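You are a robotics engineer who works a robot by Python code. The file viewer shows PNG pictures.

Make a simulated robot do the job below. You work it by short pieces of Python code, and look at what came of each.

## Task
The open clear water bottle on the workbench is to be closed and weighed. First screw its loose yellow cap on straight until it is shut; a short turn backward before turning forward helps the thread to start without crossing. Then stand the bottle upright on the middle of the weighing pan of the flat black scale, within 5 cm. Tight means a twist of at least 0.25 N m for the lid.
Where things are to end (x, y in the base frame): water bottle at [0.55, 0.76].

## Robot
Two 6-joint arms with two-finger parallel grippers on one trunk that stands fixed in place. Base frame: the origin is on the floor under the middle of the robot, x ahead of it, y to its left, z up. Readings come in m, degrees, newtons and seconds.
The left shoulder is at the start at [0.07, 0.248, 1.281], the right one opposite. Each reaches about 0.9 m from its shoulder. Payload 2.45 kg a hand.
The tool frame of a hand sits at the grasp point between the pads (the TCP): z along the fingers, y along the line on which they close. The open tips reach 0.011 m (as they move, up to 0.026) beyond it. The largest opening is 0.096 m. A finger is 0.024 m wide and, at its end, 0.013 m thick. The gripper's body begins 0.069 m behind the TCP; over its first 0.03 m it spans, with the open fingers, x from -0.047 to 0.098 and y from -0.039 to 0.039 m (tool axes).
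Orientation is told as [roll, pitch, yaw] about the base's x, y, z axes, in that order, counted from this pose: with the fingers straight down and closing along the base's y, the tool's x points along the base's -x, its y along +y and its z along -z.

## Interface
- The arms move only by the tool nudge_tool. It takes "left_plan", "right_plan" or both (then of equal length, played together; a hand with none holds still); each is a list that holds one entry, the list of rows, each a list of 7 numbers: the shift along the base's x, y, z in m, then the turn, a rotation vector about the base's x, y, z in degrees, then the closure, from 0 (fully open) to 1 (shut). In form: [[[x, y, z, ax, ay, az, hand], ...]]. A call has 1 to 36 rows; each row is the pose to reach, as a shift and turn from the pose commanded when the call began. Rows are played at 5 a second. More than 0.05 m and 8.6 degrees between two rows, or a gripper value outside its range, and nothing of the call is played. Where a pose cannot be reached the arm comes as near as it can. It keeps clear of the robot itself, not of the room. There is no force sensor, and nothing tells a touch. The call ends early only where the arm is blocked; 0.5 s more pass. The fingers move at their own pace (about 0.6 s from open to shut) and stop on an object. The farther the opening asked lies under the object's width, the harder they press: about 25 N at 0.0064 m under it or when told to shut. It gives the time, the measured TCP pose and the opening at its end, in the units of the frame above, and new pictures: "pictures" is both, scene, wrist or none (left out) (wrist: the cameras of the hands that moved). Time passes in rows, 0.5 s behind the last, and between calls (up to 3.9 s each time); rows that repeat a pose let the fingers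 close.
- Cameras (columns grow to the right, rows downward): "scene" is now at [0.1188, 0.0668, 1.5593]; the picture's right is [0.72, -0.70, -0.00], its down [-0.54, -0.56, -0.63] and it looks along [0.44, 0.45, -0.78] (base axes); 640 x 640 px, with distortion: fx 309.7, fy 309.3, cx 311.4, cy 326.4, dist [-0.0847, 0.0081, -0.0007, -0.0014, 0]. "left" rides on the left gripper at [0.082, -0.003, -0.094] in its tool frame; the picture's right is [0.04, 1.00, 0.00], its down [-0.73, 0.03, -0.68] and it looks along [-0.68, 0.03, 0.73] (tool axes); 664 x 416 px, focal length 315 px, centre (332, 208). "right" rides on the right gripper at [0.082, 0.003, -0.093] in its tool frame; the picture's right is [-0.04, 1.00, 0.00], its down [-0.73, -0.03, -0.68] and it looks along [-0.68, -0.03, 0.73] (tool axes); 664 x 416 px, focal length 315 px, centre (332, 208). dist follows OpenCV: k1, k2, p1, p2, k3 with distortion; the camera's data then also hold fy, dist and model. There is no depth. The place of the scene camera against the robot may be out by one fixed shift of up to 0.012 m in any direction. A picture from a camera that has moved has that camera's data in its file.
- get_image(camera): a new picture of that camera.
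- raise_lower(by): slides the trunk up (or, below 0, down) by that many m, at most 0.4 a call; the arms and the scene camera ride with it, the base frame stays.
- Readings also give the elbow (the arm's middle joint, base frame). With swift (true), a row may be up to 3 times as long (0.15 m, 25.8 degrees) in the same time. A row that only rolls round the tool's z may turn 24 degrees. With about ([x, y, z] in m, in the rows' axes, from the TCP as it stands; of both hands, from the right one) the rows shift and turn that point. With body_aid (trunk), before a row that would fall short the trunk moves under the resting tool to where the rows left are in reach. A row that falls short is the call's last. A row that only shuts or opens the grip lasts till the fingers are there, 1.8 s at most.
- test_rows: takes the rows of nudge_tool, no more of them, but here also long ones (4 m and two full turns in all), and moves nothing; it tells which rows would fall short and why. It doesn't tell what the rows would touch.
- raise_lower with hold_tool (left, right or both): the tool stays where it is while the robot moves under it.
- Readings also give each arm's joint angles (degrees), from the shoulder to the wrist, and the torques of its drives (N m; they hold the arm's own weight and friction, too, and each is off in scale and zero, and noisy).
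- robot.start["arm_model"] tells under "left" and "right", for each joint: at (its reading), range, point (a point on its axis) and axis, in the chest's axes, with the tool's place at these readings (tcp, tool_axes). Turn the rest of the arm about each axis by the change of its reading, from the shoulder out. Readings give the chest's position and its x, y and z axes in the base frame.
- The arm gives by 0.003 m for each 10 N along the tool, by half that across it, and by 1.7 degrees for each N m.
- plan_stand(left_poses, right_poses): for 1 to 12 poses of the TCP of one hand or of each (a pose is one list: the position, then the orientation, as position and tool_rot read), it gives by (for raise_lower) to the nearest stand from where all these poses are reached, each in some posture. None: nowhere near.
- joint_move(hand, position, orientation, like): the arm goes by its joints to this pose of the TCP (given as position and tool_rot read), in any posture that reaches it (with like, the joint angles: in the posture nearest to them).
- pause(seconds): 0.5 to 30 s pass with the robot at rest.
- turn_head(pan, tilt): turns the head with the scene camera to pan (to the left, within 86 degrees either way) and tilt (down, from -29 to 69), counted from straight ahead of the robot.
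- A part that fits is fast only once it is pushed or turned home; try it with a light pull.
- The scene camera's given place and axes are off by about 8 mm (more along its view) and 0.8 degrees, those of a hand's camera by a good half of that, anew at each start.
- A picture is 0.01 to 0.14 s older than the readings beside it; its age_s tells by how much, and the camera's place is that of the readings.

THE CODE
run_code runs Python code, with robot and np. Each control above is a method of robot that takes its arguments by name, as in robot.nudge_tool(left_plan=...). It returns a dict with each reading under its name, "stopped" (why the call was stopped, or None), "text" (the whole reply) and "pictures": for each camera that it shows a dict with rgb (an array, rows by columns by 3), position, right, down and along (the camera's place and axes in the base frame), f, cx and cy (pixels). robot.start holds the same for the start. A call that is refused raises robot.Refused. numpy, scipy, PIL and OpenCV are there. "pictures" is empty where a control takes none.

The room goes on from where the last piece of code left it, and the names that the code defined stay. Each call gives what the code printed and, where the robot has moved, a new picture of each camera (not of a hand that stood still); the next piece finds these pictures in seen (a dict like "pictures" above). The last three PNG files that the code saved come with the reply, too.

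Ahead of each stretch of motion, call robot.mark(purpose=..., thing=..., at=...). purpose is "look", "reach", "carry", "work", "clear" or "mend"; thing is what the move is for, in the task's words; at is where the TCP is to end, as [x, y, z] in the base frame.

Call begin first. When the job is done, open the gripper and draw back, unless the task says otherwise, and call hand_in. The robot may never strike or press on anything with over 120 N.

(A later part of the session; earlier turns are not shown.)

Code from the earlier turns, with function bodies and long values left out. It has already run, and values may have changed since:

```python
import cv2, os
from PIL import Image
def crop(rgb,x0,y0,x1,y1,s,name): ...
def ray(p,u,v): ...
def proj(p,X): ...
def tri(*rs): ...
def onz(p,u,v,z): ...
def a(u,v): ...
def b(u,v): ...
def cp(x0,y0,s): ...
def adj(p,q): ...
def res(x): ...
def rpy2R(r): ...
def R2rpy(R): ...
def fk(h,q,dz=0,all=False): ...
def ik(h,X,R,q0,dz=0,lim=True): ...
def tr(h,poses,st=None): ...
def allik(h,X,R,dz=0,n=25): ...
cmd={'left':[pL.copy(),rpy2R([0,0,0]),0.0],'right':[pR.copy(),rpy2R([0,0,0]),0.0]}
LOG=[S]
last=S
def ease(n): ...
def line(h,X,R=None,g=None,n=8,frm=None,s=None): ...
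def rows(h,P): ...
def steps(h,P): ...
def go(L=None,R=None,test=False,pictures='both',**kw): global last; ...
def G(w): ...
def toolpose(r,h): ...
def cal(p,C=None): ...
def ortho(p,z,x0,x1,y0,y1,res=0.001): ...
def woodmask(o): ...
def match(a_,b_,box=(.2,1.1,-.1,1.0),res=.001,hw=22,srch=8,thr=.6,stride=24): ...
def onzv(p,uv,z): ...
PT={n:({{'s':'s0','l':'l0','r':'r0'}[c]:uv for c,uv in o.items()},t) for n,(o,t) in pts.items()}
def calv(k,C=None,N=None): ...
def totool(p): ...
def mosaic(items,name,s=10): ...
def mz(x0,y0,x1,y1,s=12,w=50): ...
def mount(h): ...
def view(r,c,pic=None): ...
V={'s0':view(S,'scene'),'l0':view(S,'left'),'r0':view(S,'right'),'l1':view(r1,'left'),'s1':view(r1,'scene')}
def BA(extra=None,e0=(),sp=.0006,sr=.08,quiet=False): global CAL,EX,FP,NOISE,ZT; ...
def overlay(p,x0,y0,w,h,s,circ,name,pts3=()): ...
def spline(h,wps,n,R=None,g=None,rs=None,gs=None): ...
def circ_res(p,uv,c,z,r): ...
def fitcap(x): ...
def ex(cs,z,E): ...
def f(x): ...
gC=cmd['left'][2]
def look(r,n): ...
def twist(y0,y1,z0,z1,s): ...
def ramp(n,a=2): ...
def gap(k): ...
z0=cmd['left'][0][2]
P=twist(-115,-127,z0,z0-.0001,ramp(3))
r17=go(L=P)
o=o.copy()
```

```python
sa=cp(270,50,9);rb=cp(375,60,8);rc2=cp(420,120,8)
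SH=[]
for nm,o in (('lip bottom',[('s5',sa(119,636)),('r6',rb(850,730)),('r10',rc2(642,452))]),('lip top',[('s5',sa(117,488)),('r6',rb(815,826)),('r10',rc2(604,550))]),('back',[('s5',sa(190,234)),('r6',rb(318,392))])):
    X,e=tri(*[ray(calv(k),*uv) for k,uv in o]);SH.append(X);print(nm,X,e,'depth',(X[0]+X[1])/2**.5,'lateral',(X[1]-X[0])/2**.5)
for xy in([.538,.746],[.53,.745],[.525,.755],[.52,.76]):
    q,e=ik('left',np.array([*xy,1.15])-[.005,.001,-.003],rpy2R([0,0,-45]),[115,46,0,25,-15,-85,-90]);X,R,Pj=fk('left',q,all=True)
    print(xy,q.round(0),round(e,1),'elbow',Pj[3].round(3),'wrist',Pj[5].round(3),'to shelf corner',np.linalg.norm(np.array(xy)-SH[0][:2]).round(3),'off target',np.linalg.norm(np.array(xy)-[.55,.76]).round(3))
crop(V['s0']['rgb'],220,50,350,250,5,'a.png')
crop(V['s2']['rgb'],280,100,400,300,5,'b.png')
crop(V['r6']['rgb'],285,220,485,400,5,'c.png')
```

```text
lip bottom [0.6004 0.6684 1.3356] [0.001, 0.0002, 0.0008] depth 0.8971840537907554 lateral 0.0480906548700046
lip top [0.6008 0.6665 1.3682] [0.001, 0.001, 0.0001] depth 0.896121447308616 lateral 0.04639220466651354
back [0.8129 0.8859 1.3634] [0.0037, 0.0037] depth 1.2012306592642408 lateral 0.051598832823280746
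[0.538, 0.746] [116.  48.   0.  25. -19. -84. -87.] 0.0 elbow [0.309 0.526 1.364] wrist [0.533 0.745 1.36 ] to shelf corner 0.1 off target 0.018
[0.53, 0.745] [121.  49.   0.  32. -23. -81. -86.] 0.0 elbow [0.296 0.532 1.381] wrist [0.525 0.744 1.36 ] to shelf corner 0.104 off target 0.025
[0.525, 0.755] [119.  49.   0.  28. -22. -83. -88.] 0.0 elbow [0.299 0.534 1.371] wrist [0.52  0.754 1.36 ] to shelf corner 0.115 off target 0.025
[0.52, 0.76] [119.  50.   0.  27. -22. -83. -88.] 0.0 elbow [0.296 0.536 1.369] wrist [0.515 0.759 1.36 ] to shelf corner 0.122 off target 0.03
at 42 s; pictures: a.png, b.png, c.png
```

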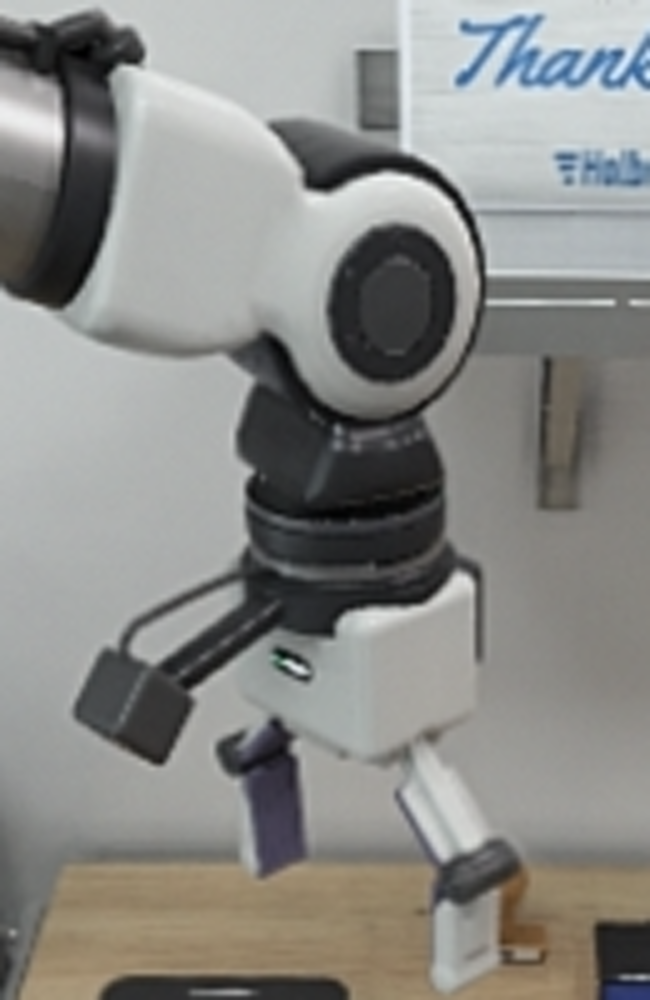

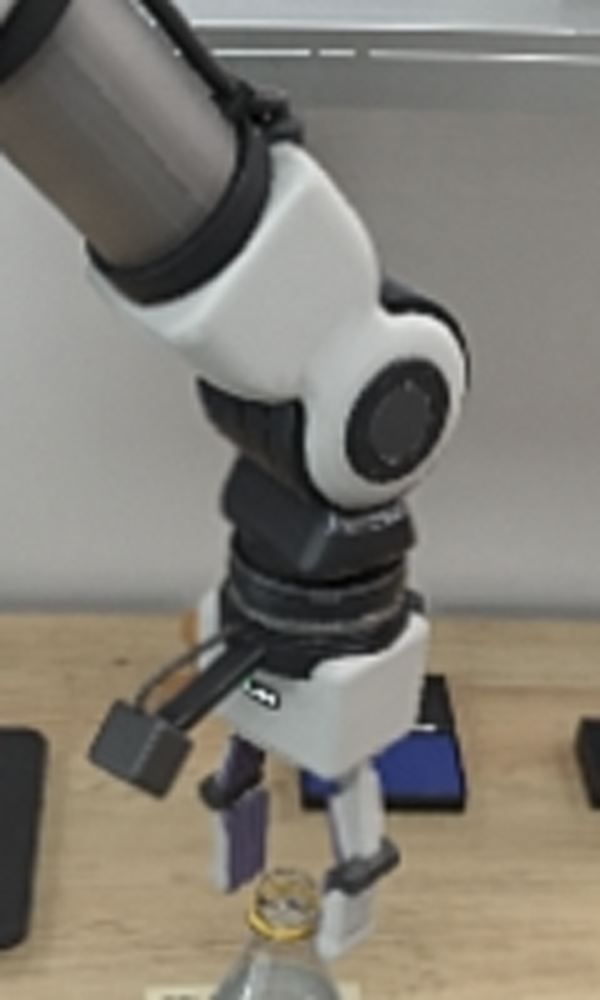

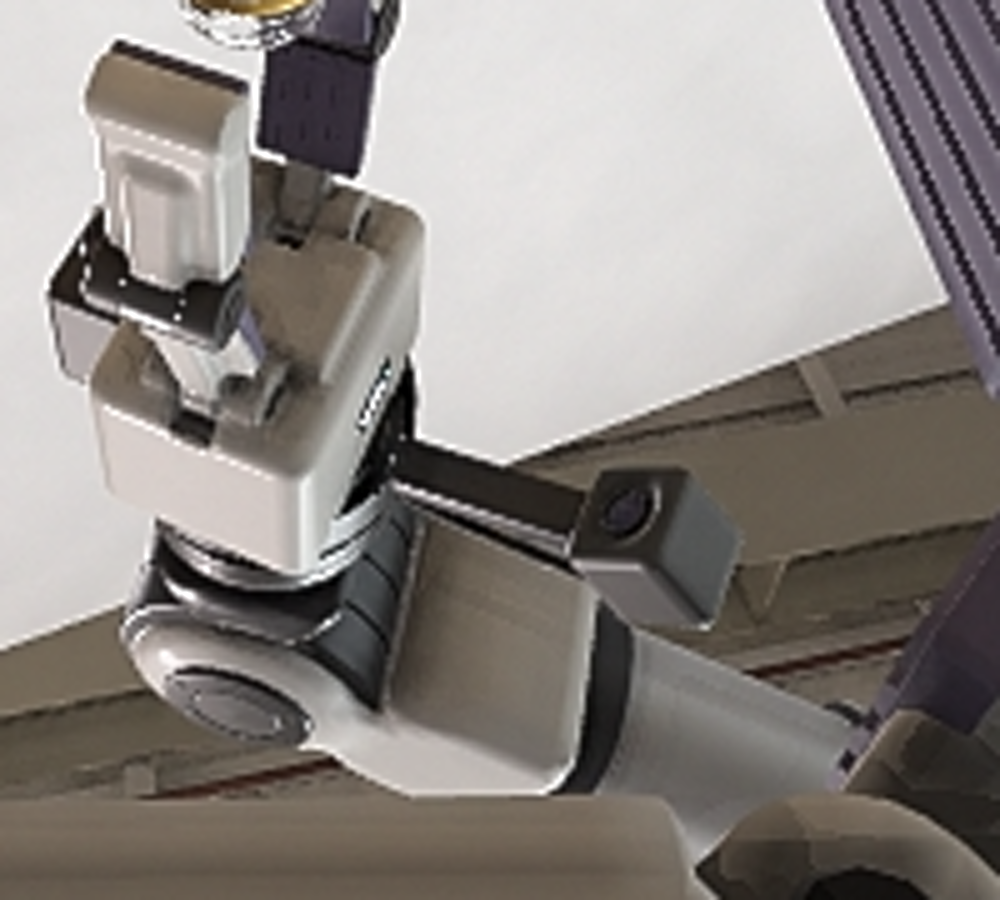

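```python
Xr,Rr_,_=cmd['right']
PR=[[Xr,Rr_,G(.066)],[Xr,Rr_,G(.08)]]
PR+=line('right',Xr-Rr_[:,2]*.11,g=0,n=9,frm=PR[-1])
for i in range(2,len(PR)):PR[i][2]=0 if i>2 else G(.09)
z0=cmd['left'][0][2]
PL=twist(-127,-126,z0,z0+.0012,[.5,1])
robot.mark(purpose='clear',thing='water bottle',at=[float(v) for v in PR[-1][0]])
r18=go(L=PL,R=PR);yaw=-126.
V['l18']=view(r18,'left');V['r18']=view(r18,'right')
crop(V['r18']['rgb'],300,170,380,250,12,'a.png')
crop(V['l18']['rgb'],262,0,382,215,5,'b.png')
```

```text
time_s: 45.5
left_position: [0.7221, 0.1218, 1.1297]
left_tool_rot: [-0.1, 0.0, -126.2]
left_width: 0.0311
left_joint angles: [115.2, -11.7, 0.0, 43.3, 5.2, -71.4, -117.3]
left_joint torques: [25.26, 1.76, 0.05, -8.47, 0.17, 0.07, 0.1]
left_elbow: [0.4161, 0.1707, 1.4131]
right_position: [0.6748, 0.0183, 1.005]
right_tool_rot: [49.4, -89.6, 15.4]
right_width: 0.0955
right_joint angles: [95.9, -9.5, 0.0, 74.5, 122.9, -78.8, -161.7]
right_joint torques: [32.73, 1.54, -1.04, -5.71, 0.51, -1.16, 0.17]
right_elbow: [0.4436, -0.1845, 1.289]
left joints allow a turn about the tool's z of: [50.0, -290.0]
right joints allow a turn about the tool's z of: [330.0, -10.0]
trunk travel left (down, up): [-0.765, 0.075]
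chest position: [0.007, -0.0005, 1.2801]
chest axes: [[1.0, 0.0, -0.0051], [0.0, 1.0, 0.0], [0.0051, 0.0, 1.0]]
head pan, tilt: [45.9, 50.9]
left meas-cmd mm [-2.5444 -0.8268  2.2   ]
right meas-cmd mm [-2.812  -2.0967  0.    ]
at 46 s; pictures: scene, right, a.png, b.png
```

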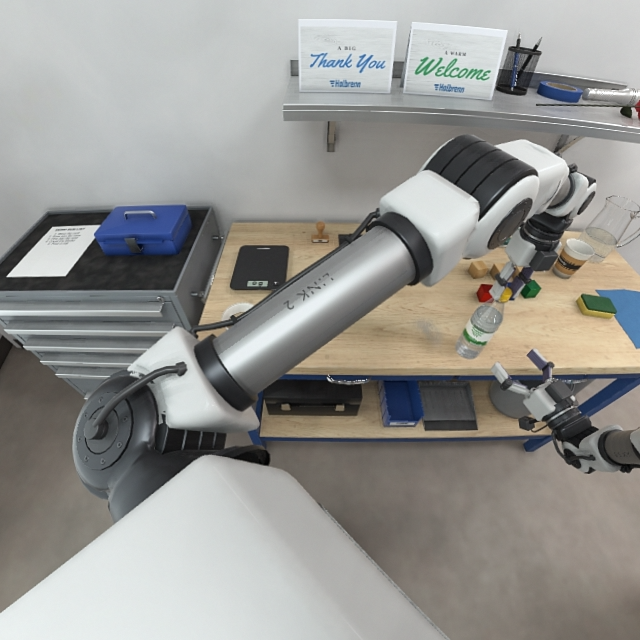

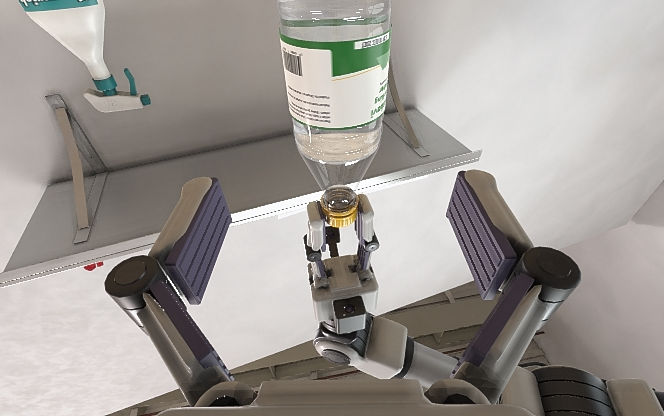

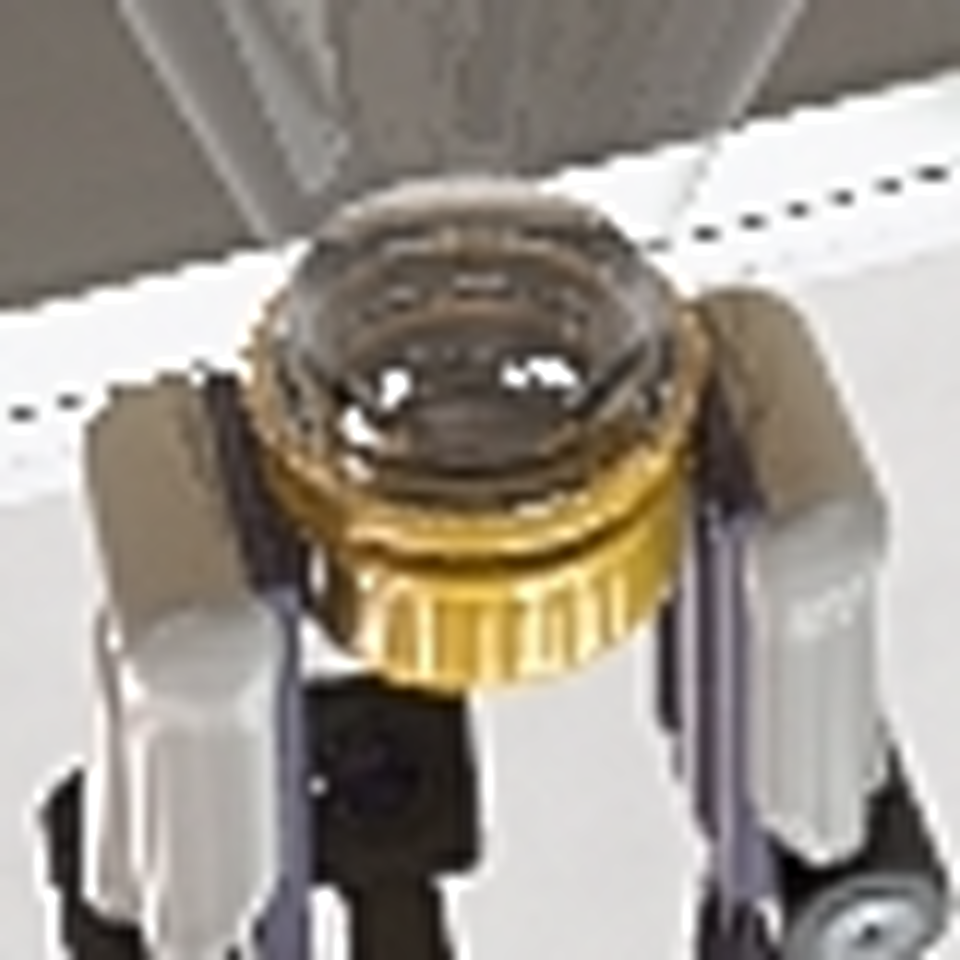

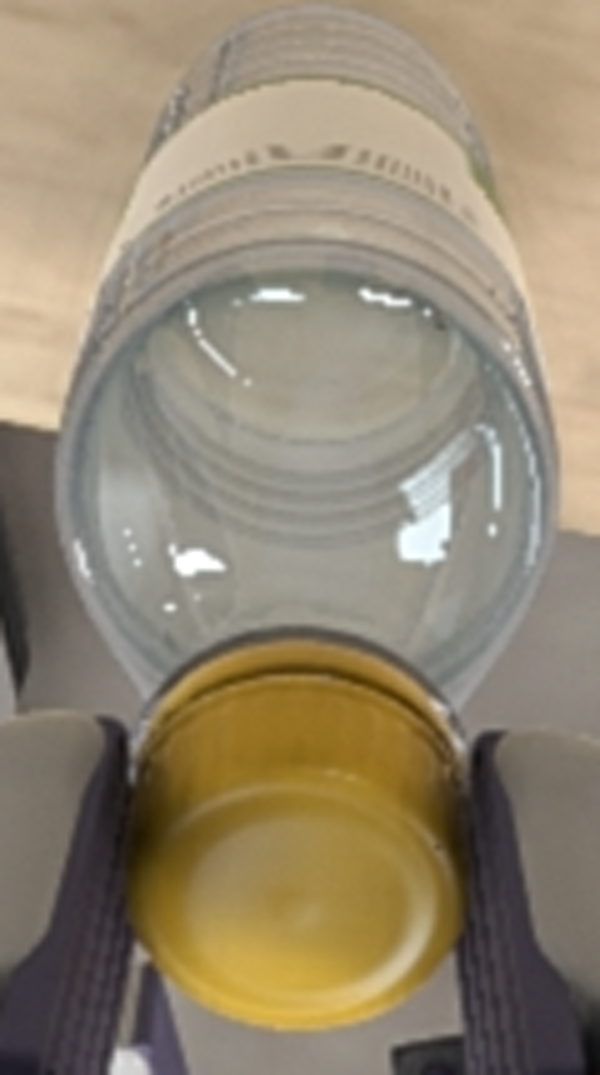

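```python
def dl(d,l,z):return [(d-l)/2**.5,(d+l)/2**.5,z]
X0=cmd['left'][0].copy()
END=np.array([.5395,.7475,1.149])
d_e,l_e=(END[0]+END[1])/2**.5,(END[1]-END[0])/2**.5;print(d_e,l_e)
n=31
PL=spline('left',[dl(.62,-.33,1.165),dl(.70,-.05,1.165),dl(.70,.17,1.165),dl(.80,.165,1.165),END],n,R=rpy2R([0,0,-70]))
lift=np.r_[ease(6),np.ones(n-6)];low=np.r_[np.zeros(n-8),ease(8)]
PL=[[X0.copy(),cmd['left'][1],gC] for i in range(2)]+PL
lift=np.r_[ease(7),np.ones(n+2-7)];low=np.r_[np.zeros(n+2-8),ease(8)]
for p_,a_,b_ in zip(PL,lift,low):p_[0][2]=X0[2]+(1.165-X0[2])*a_-(1.165-END[2])*b_
q=np.array(last['left_joint angles'])
for X,R,g in PL[1::2]+[PL[-1]]:
    d_,l_=(X[0]+X[1])/2**.5,(X[1]-X[0])/2**.5
    q,e=ik('left',X-[.006,.001,-.005],R,q)
    print(X.round(3),'shelf',np.hypot(max(.897-d_,0),max(l_-.05,0)).round(3),'cup',np.linalg.norm(X[:2]-[.325,.533]).round(3),q.round(0),round(e,1))
go(L=PL,test=True)
```

```text
0.9100464273870865 0.14707821048680192
[0.725 0.123 1.135] shelf 0.298 cup 0.573 [ 115.  -12.    0.   41.    5.  -73. -117.] 0.0
[0.721 0.129 1.15 ] shelf 0.296 cup 0.566 [ 117.  -11.    0.   43.    5.  -73. -117.] 0.0
[0.71  0.147 1.163] shelf 0.292 cup 0.545 [ 121.  -10.    0.   50.    5.  -71. -117.] 0.0
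[0.691 0.177 1.165] shelf 0.283 cup 0.511 [ 126.   -7.    0.   60.    5.  -66. -117.] 0.0
[0.666 0.217 1.165] shelf 0.272 cup 0.465 [ 131.   -4.    0.   70.    3.  -61. -116.] 0.0
[0.636 0.267 1.165] shelf 0.259 cup 0.409 [ 135.    2.    0.   80.   -2.  -56. -113.] 0.0
[0.601 0.323 1.165] shelf 0.244 cup 0.347 [ 140.   10.    0.   88.  -10.  -52. -108.] 0.0
[0.564 0.384 1.165] shelf 0.227 cup 0.281 [ 145.   21.    0.   94.  -22.  -51. -100.] 0.0
[0.526 0.447 1.165] shelf 0.209 cup 0.219 [150.  33.   0.  97. -36. -54. -92.] 0.0
[0.493 0.512 1.165] shelf 0.187 cup 0.169 [156.  46.   0.  97. -48. -61. -85.] 0.0
[0.467 0.576 1.165] shelf 0.161 cup 0.149 [162.  57.   0.  93. -58. -70. -83.] 0.0
[0.459 0.638 1.165] shelf 0.143 cup 0.171 [162.  62.   0.  84. -60. -75. -87.] 0.0
[0.476 0.688 1.164] shelf 0.124 cup 0.217 [152.  58.   0.  69. -51. -74. -95.] 0.0
[0.504 0.719 1.16 ] shelf 0.107 cup 0.258 [ 139.   53.    0.   53.  -38.  -75. -103.] 0.0
[0.526 0.738 1.154] shelf 0.1 cup 0.287 [ 126.   50.    0.   38.  -27.  -79. -109.] 0.0
[0.538 0.746 1.15 ] shelf 0.097 cup 0.302 [ 117.   48.    0.   25.  -20.  -84. -113.] 0.0
[0.54  0.748 1.149] shelf 0.097 cup 0.303 [ 115.   48.    0.   23.  -18.  -85. -113.] 0.0
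left 33 (np.float64(0.03692561400373991), np.float64(2.836353454967917))
every row is in reach
at 46 s; pictures: scene
```

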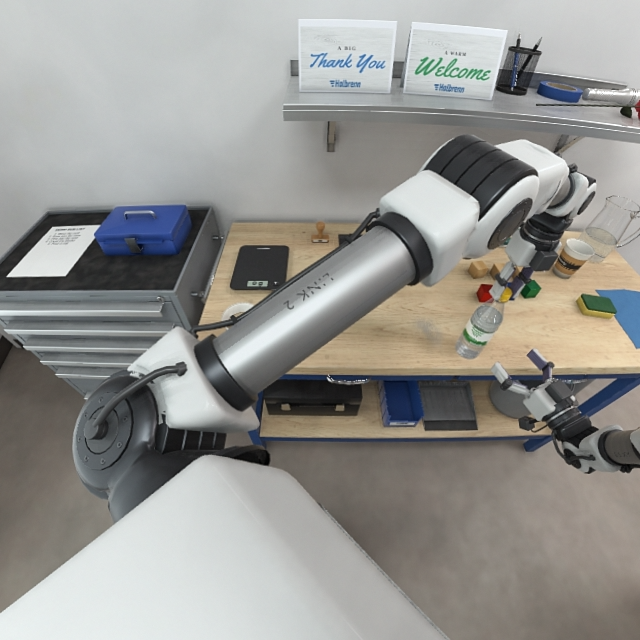

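```python
n=29
PL=spline('left',[dl(.66,-.20,1.165),dl(.75,.10,1.165),dl(.79,.165,1.165),END],n,R=rpy2R([0,0,-70]))
PL=[[X0.copy(),cmd['left'][1],gC] for i in range(2)]+PL
lift=np.r_[ease(7),np.ones(n+2-7)];low=np.r_[np.zeros(n+2-7),ease(7)]
for p_,a_,b_ in zip(PL,lift,low):p_[0][2]=X0[2]+(1.165-X0[2])*a_-(1.165-END[2])*b_
A_=np.array([p_[0] for p_ in PL]);d_,l_=(A_[:,0]+A_[:,1])/2**.5,(A_[:,1]-A_[:,0])/2**.5
sd_=np.hypot(np.maximum(.897-d_,0),np.maximum(l_-.05,0));print(sd_.round(3));print(A_[-10:].round(3))
assert sd_.min()>.096
t_=robot.test_rows(left_plan=rows('left',PL))['text'];print(t_,steps('left',PL));assert 'every row' in t_
robot.mark(purpose='carry',thing='water bottle',at=[.538,.747,1.145])
r19=go(L=PL)
V['l19']=view(r19,'left');V['s19']=view(r19,'scene');V['r19']=view(r19,'right',robot.get_image(camera='right')['pictures']['right'])
mosaic([(V['l18']['rgb'],262,0,120,215),(V['l19']['rgb'],262,0,120,215)],'a.png',5)
crop(V['s19']['rgb'],190,80,340,310,5,'b.png')
```

```text
[0.298 0.298 0.297 0.296 0.293 0.289 0.285 0.279 0.273 0.265 0.257 0.248 0.238 0.227 0.216 0.204 0.192 0.179 0.165 0.15  0.135 0.124 0.117 0.113
 0.109 0.105 0.101 0.099 0.098 0.097 0.097]
[[0.488 0.614 1.165]
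 [0.485 0.644 1.165]
 [0.486 0.671 1.165]
 [0.493 0.695 1.164]
 [0.504 0.713 1.162]
 [0.515 0.727 1.159]
 [0.525 0.736 1.155]
 [0.533 0.743 1.152]
 [0.538 0.746 1.15 ]
 [0.54  0.748 1.149]]
every row is in reach (np.float64(0.037984646491859904), np.float64(3.031778880783387))
time_s: 52.3
left_position: [0.539, 0.7495, 1.1509]
left_tool_rot: [0.0, 0.2, -69.9]
left_width: 0.0311
left_joint angles: [117.3, 47.9, 0.0, 25.9, -20.2, -83.1, -112.2]
left_joint torques: [19.1, -10.37, -0.01, -9.19, 0.09, -0.16, 0.09]
left_elbow: [0.3082, 0.5267, 1.3665]
right_position: [0.6765, 0.0209, 1.0041]
right_tool_rot: [38.0, -89.5, 26.8]
right_width: 0.0955
right_joint angles: [95.8, -9.3, 0.0, 74.4, 122.8, -78.9, -161.6]
right_joint torques: [32.51, 2.75, -1.26, -5.75, 0.27, -1.06, 0.2]
right_elbow: [0.4419, -0.1851, 1.288]
left joints allow a turn about the tool's z of: [60.0, -280.0]
trunk travel left (down, up): [-0.765, 0.075]
chest position: [0.0068, 0.0029, 1.281]
chest axes: [[1.0, -0.0001, -0.0048], [0.0, 1.0, -0.0029], [0.0048, 0.0029, 1.0]]
head pan, tilt: [45.9, 50.9]
left meas-cmd mm [-0.5  2.   1.9]
right meas-cmd mm [-1.112   0.5033 -0.9   ]
at 52 s; pictures: scene, right, left, a.png, b.png
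```

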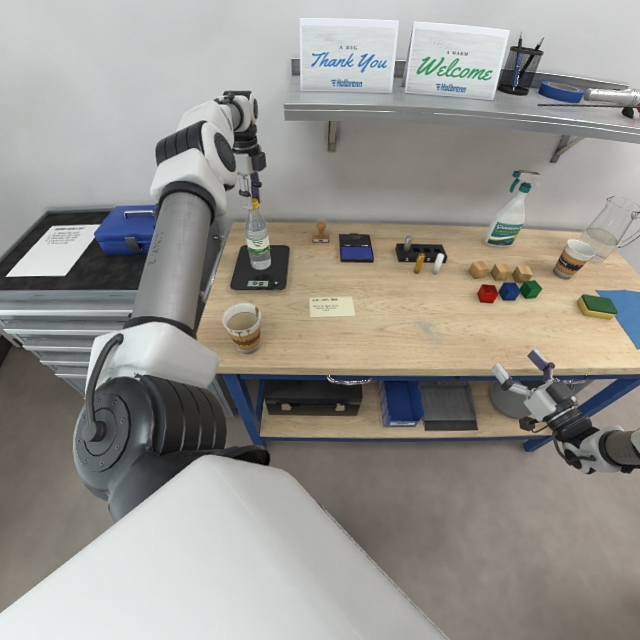

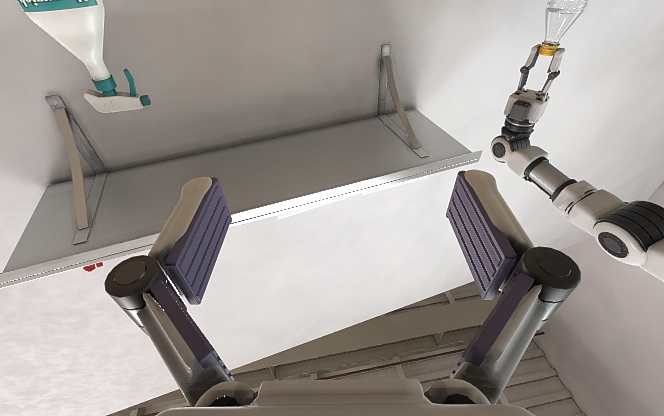

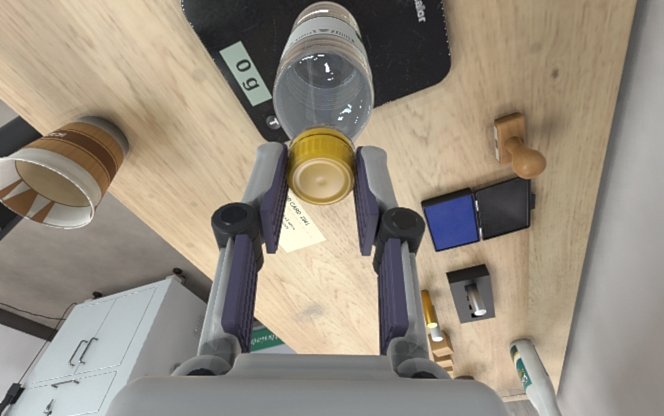

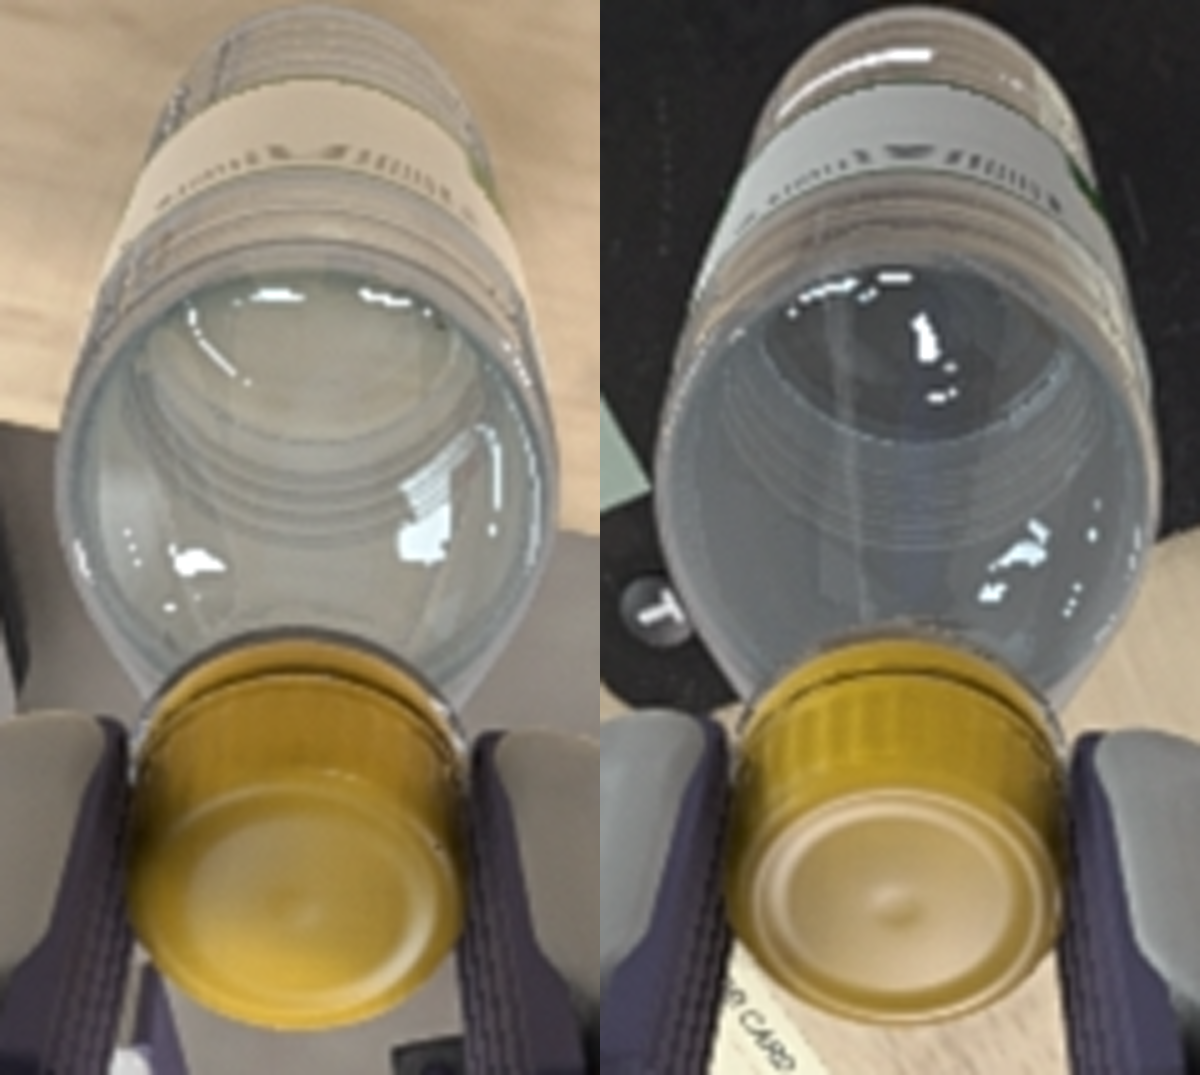

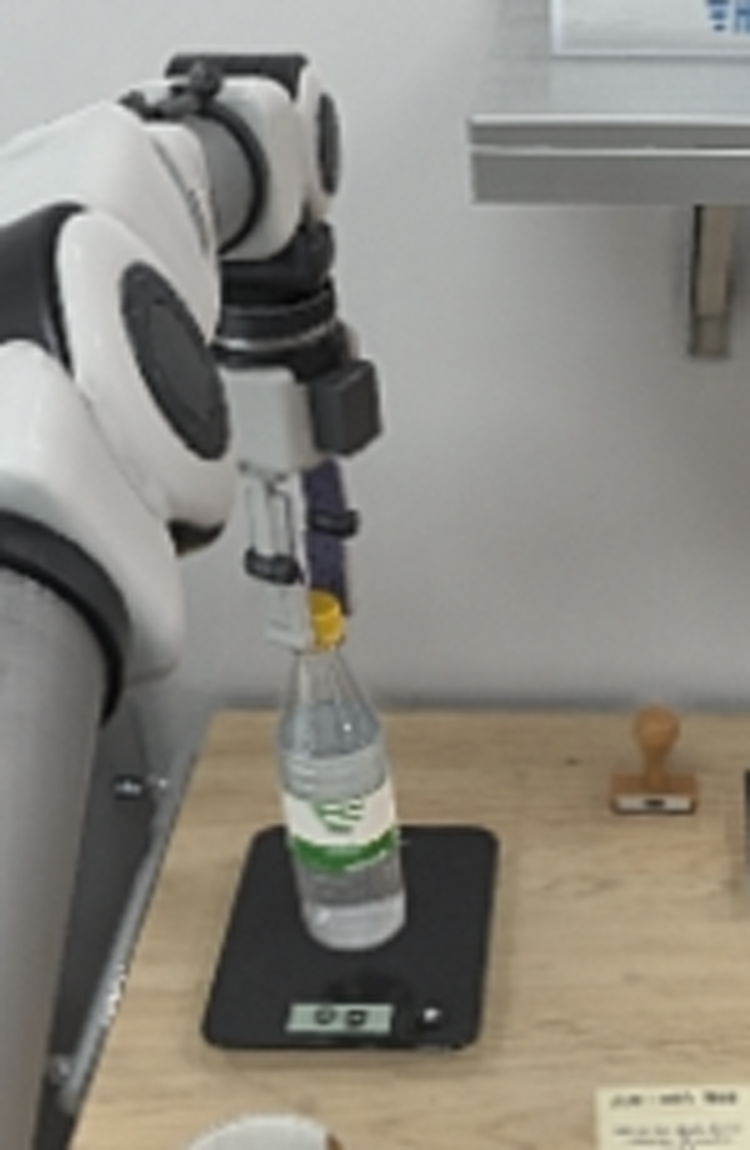

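```python
r20=go(L=line('left',cmd['left'][0]+[0,0,-.0065],n=5))
V['l20']=view(r20,'left')
crop(V['l20']['rgb'],190,0,400,215,5,'a.png')
```

```text
time_s: 53.5
left_position: [0.5393, 0.7496, 1.1476]
left_tool_rot: [0.0, 0.3, -69.9]
left_width: 0.0311
left_joint angles: [115.9, 47.9, 0.0, 24.8, -19.2, -83.3, -112.6]
left_joint torques: [16.0, -9.56, -0.09, -7.12, 0.28, -0.12, 0.07]
left_elbow: [0.3107, 0.5275, 1.3626]
right_position: [0.6763, 0.0206, 1.0041]
right_tool_rot: [40.9, -89.7, 24.1]
right_width: 0.0955
right_joint angles: [95.7, -9.3, 0.0, 74.2, 122.8, -78.8, -161.6]
right_joint torques: [32.23, 2.2, -0.93, -6.49, 0.55, -1.09, 0.23]
right_elbow: [0.4418, -0.1849, 1.2851]
left joints allow a turn about the tool's z of: [60.0, -280.0]
trunk travel left (down, up): [-0.765, 0.075]
chest position: [0.0055, 0.0027, 1.2804]
chest axes: [[1.0, 0.0, -0.0043], [-0.0001, 1.0, -0.0021], [0.0043, 0.0021, 1.0]]
head pan, tilt: [45.9, 50.9]
left meas-cmd mm [-0.2  2.1  5.1]
right meas-cmd mm [-1.312   0.2033 -0.9   ]
at 54 s; pictures: scene, left, a.png
```

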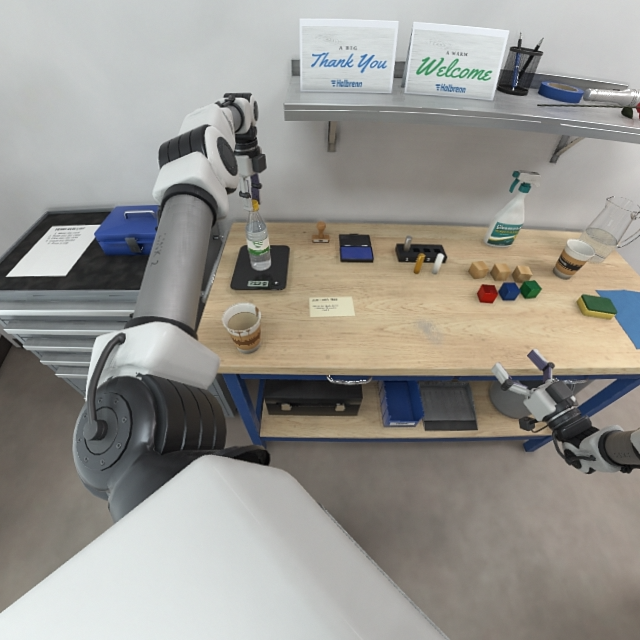

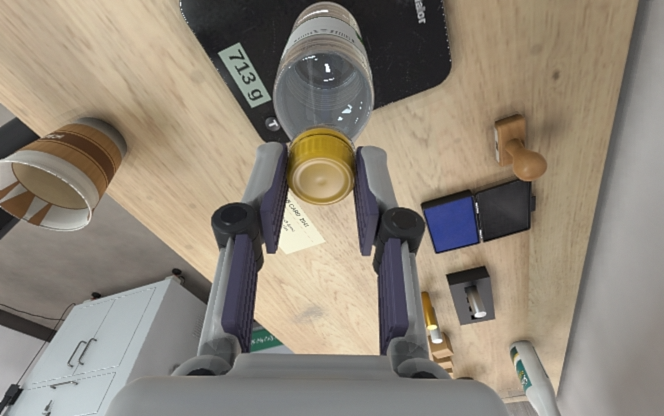

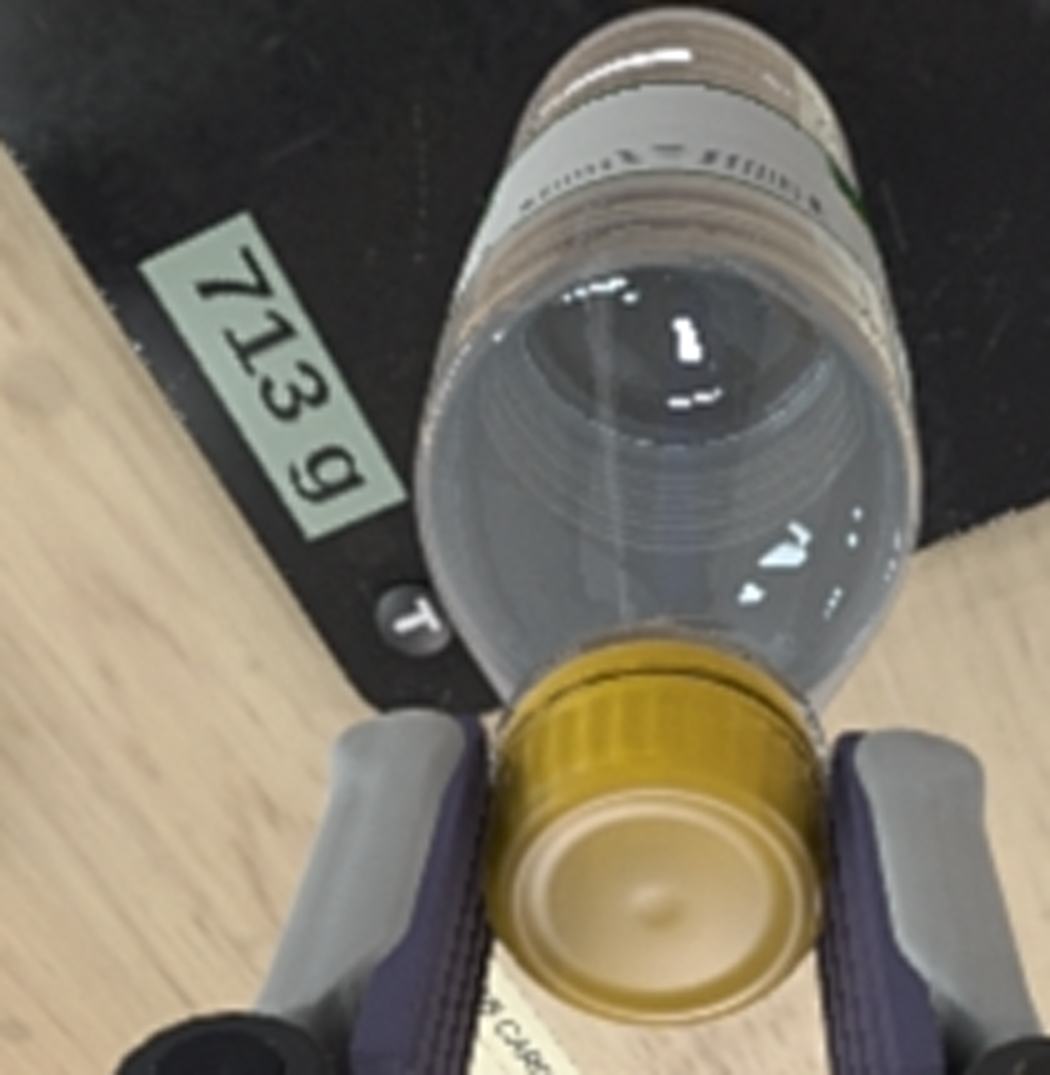

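```python
X,Rr,_=cmd['left']
P0=[[X+[0,0,.002],Rr,G(.036)],[X+[0,0,.003],Rr,G(.06)],[X+[0,0,.005],Rr,G(.085)]]
keep=cmd['left'];cmd['left']=P0[-1]
P1=spline('left',[X+[-.006,-.006,.05],[.475,.69,1.205]],9,g=0,gs=np.ones(9))
cmd['left']=keep
print(np.array([p_[0] for p_ in P1]).round(3))
t_=robot.test_rows(left_plan=rows('left',P0+P1))['text'];print(t_);assert 'every row' in t_
robot.mark(purpose='clear',thing='water bottle',at=[.475,.69,1.205])
r21=go(L=P0+P1)
V['l21']=view(r21,'left');V['s21']=view(r21,'scene');V['r21']=view(r21,'right',robot.get_image(camera='right')['pictures']['right'])
crop(V['l21']['rgb'],260,0,560,220,4,'a.png')
crop(V['s21']['rgb'],205,170,325,310,7,'b.png')
```

```text
[[0.539 0.747 1.151]
 [0.537 0.745 1.16 ]
 [0.531 0.739 1.172]
 [0.521 0.73  1.184]
 [0.508 0.719 1.193]
 [0.495 0.708 1.199]
 [0.485 0.698 1.203]
 [0.477 0.692 1.204]
 [0.475 0.69  1.205]]
every row is in reach
time_s: 57.0
left_position: [0.4735, 0.6886, 1.2073]
left_tool_rot: [0.1, -0.2, -70.1]
left_width: 0.096
left_joint angles: [155.7, 56.7, 0.0, 67.3, -50.8, -79.0, -89.2]
left_joint torques: [11.91, -18.56, -0.04, -5.38, 0.14, 0.0, 0.17]
left_elbow: [0.182, 0.562, 1.4571]
right_position: [0.6766, 0.021, 1.0044]
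right_tool_rot: [40.5, -89.6, 24.4]
right_width: 0.0955
right_joint angles: [95.7, -9.3, 0.0, 74.1, 122.7, -78.7, -161.4]
right_joint torques: [33.11, 1.23, -0.12, -5.46, 0.56, -1.18, 0.28]
right_elbow: [0.4451, -0.1868, 1.2858]
left joints allow a turn about the tool's z of: [80.0, -260.0]
trunk travel left (down, up): [-0.765, 0.075]
chest position: [0.005, 0.003, 1.2804]
chest axes: [[1.0, 0.0, -0.0039], [0.0, 1.0, -0.0023], [0.0039, 0.0023, 1.0]]
head pan, tilt: [45.9, 50.9]
left meas-cmd mm [-1.5 -1.4  2.3]
right meas-cmd mm [-1.012   0.6033 -0.6   ]
at 57 s; pictures: scene, left, a.png, b.png
```

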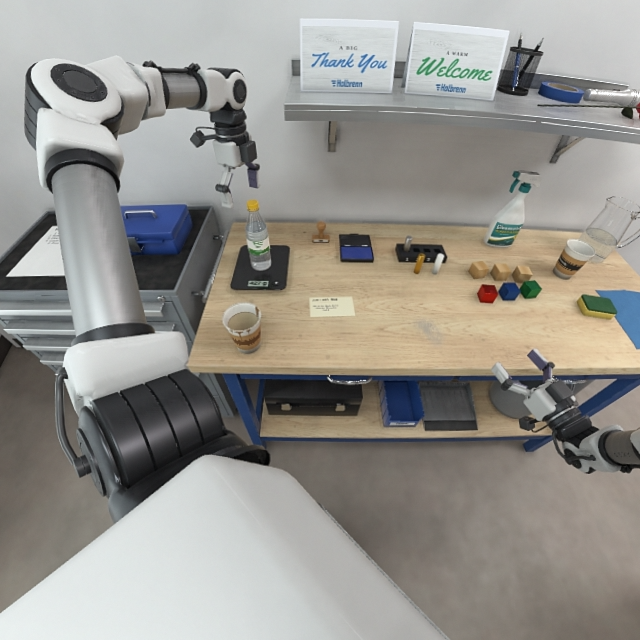

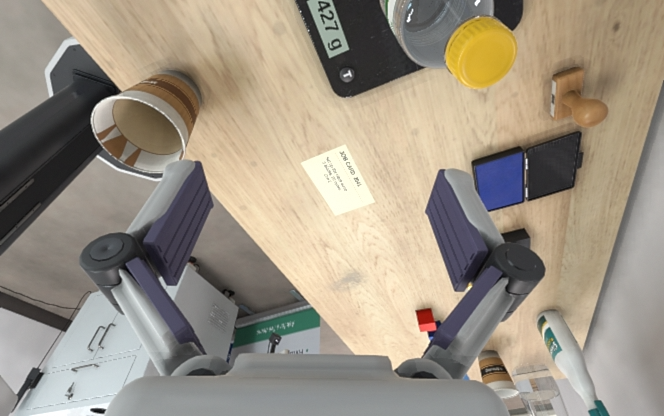

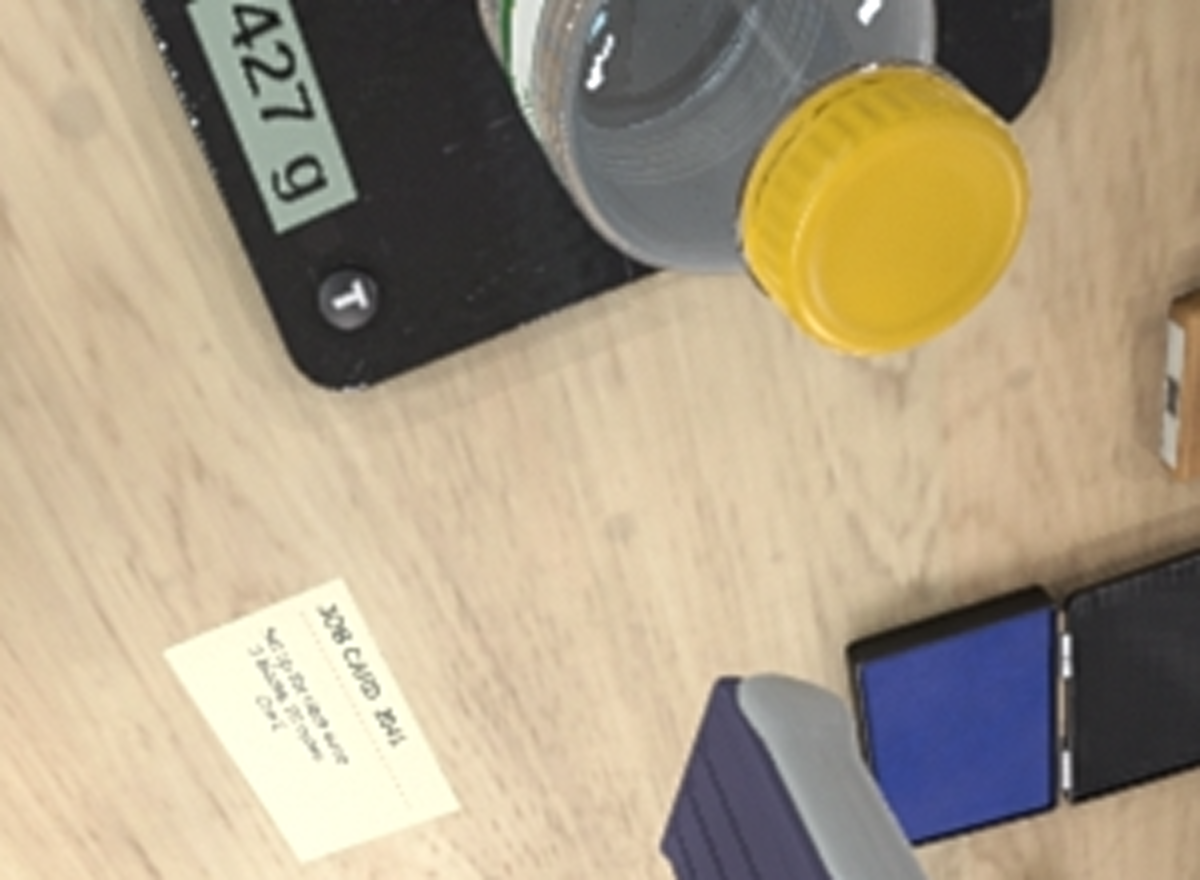

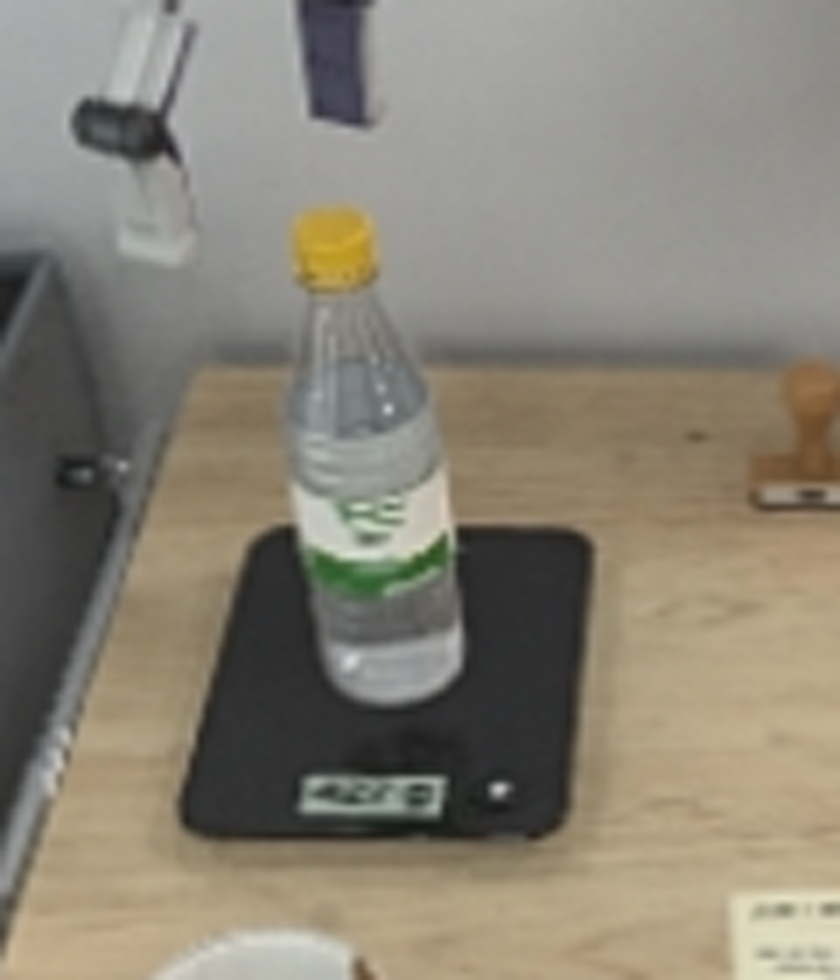

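```python
sb=cp(205,170,7);la=cp(260,0,4)
top,e=tri(ray(calv('s21'),*sb(334,230)),ray(calv('l21'),*la(908,232)));print('cap top',top,e,'from target',np.linalg.norm(top[:2]-[.55,.76]))
print('foot',onz(calv('s21'),*sb(394,655),.917))
Image.fromarray(np.vstack([cv2.resize(V[k]['rgb'][160:380,180:640],None,fx=2.5,fy=2.5,interpolation=cv2.INTER_CUBIC) for k in('s0','s21')])).save('a.png')
```

```text
cap top [0.5403 0.7517 1.1281] [0.0001, 0.0001] from target 0.012758581538796838
foot [0.5407 0.7549 0.917 ]
at 57 s; pictures: a.png
```

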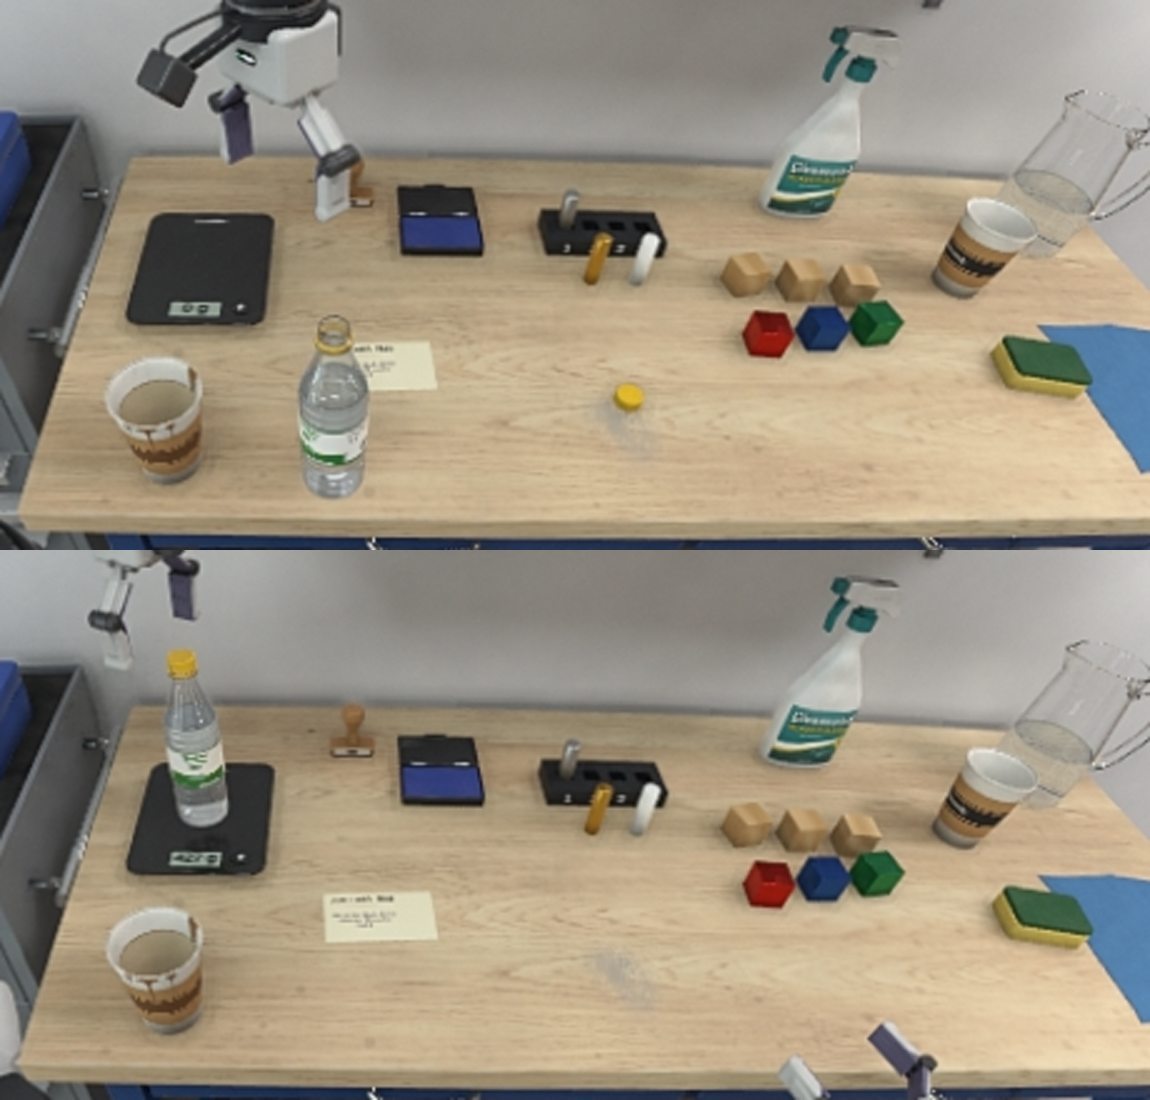

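Request:
hand_in()

```text
Handed in.
```

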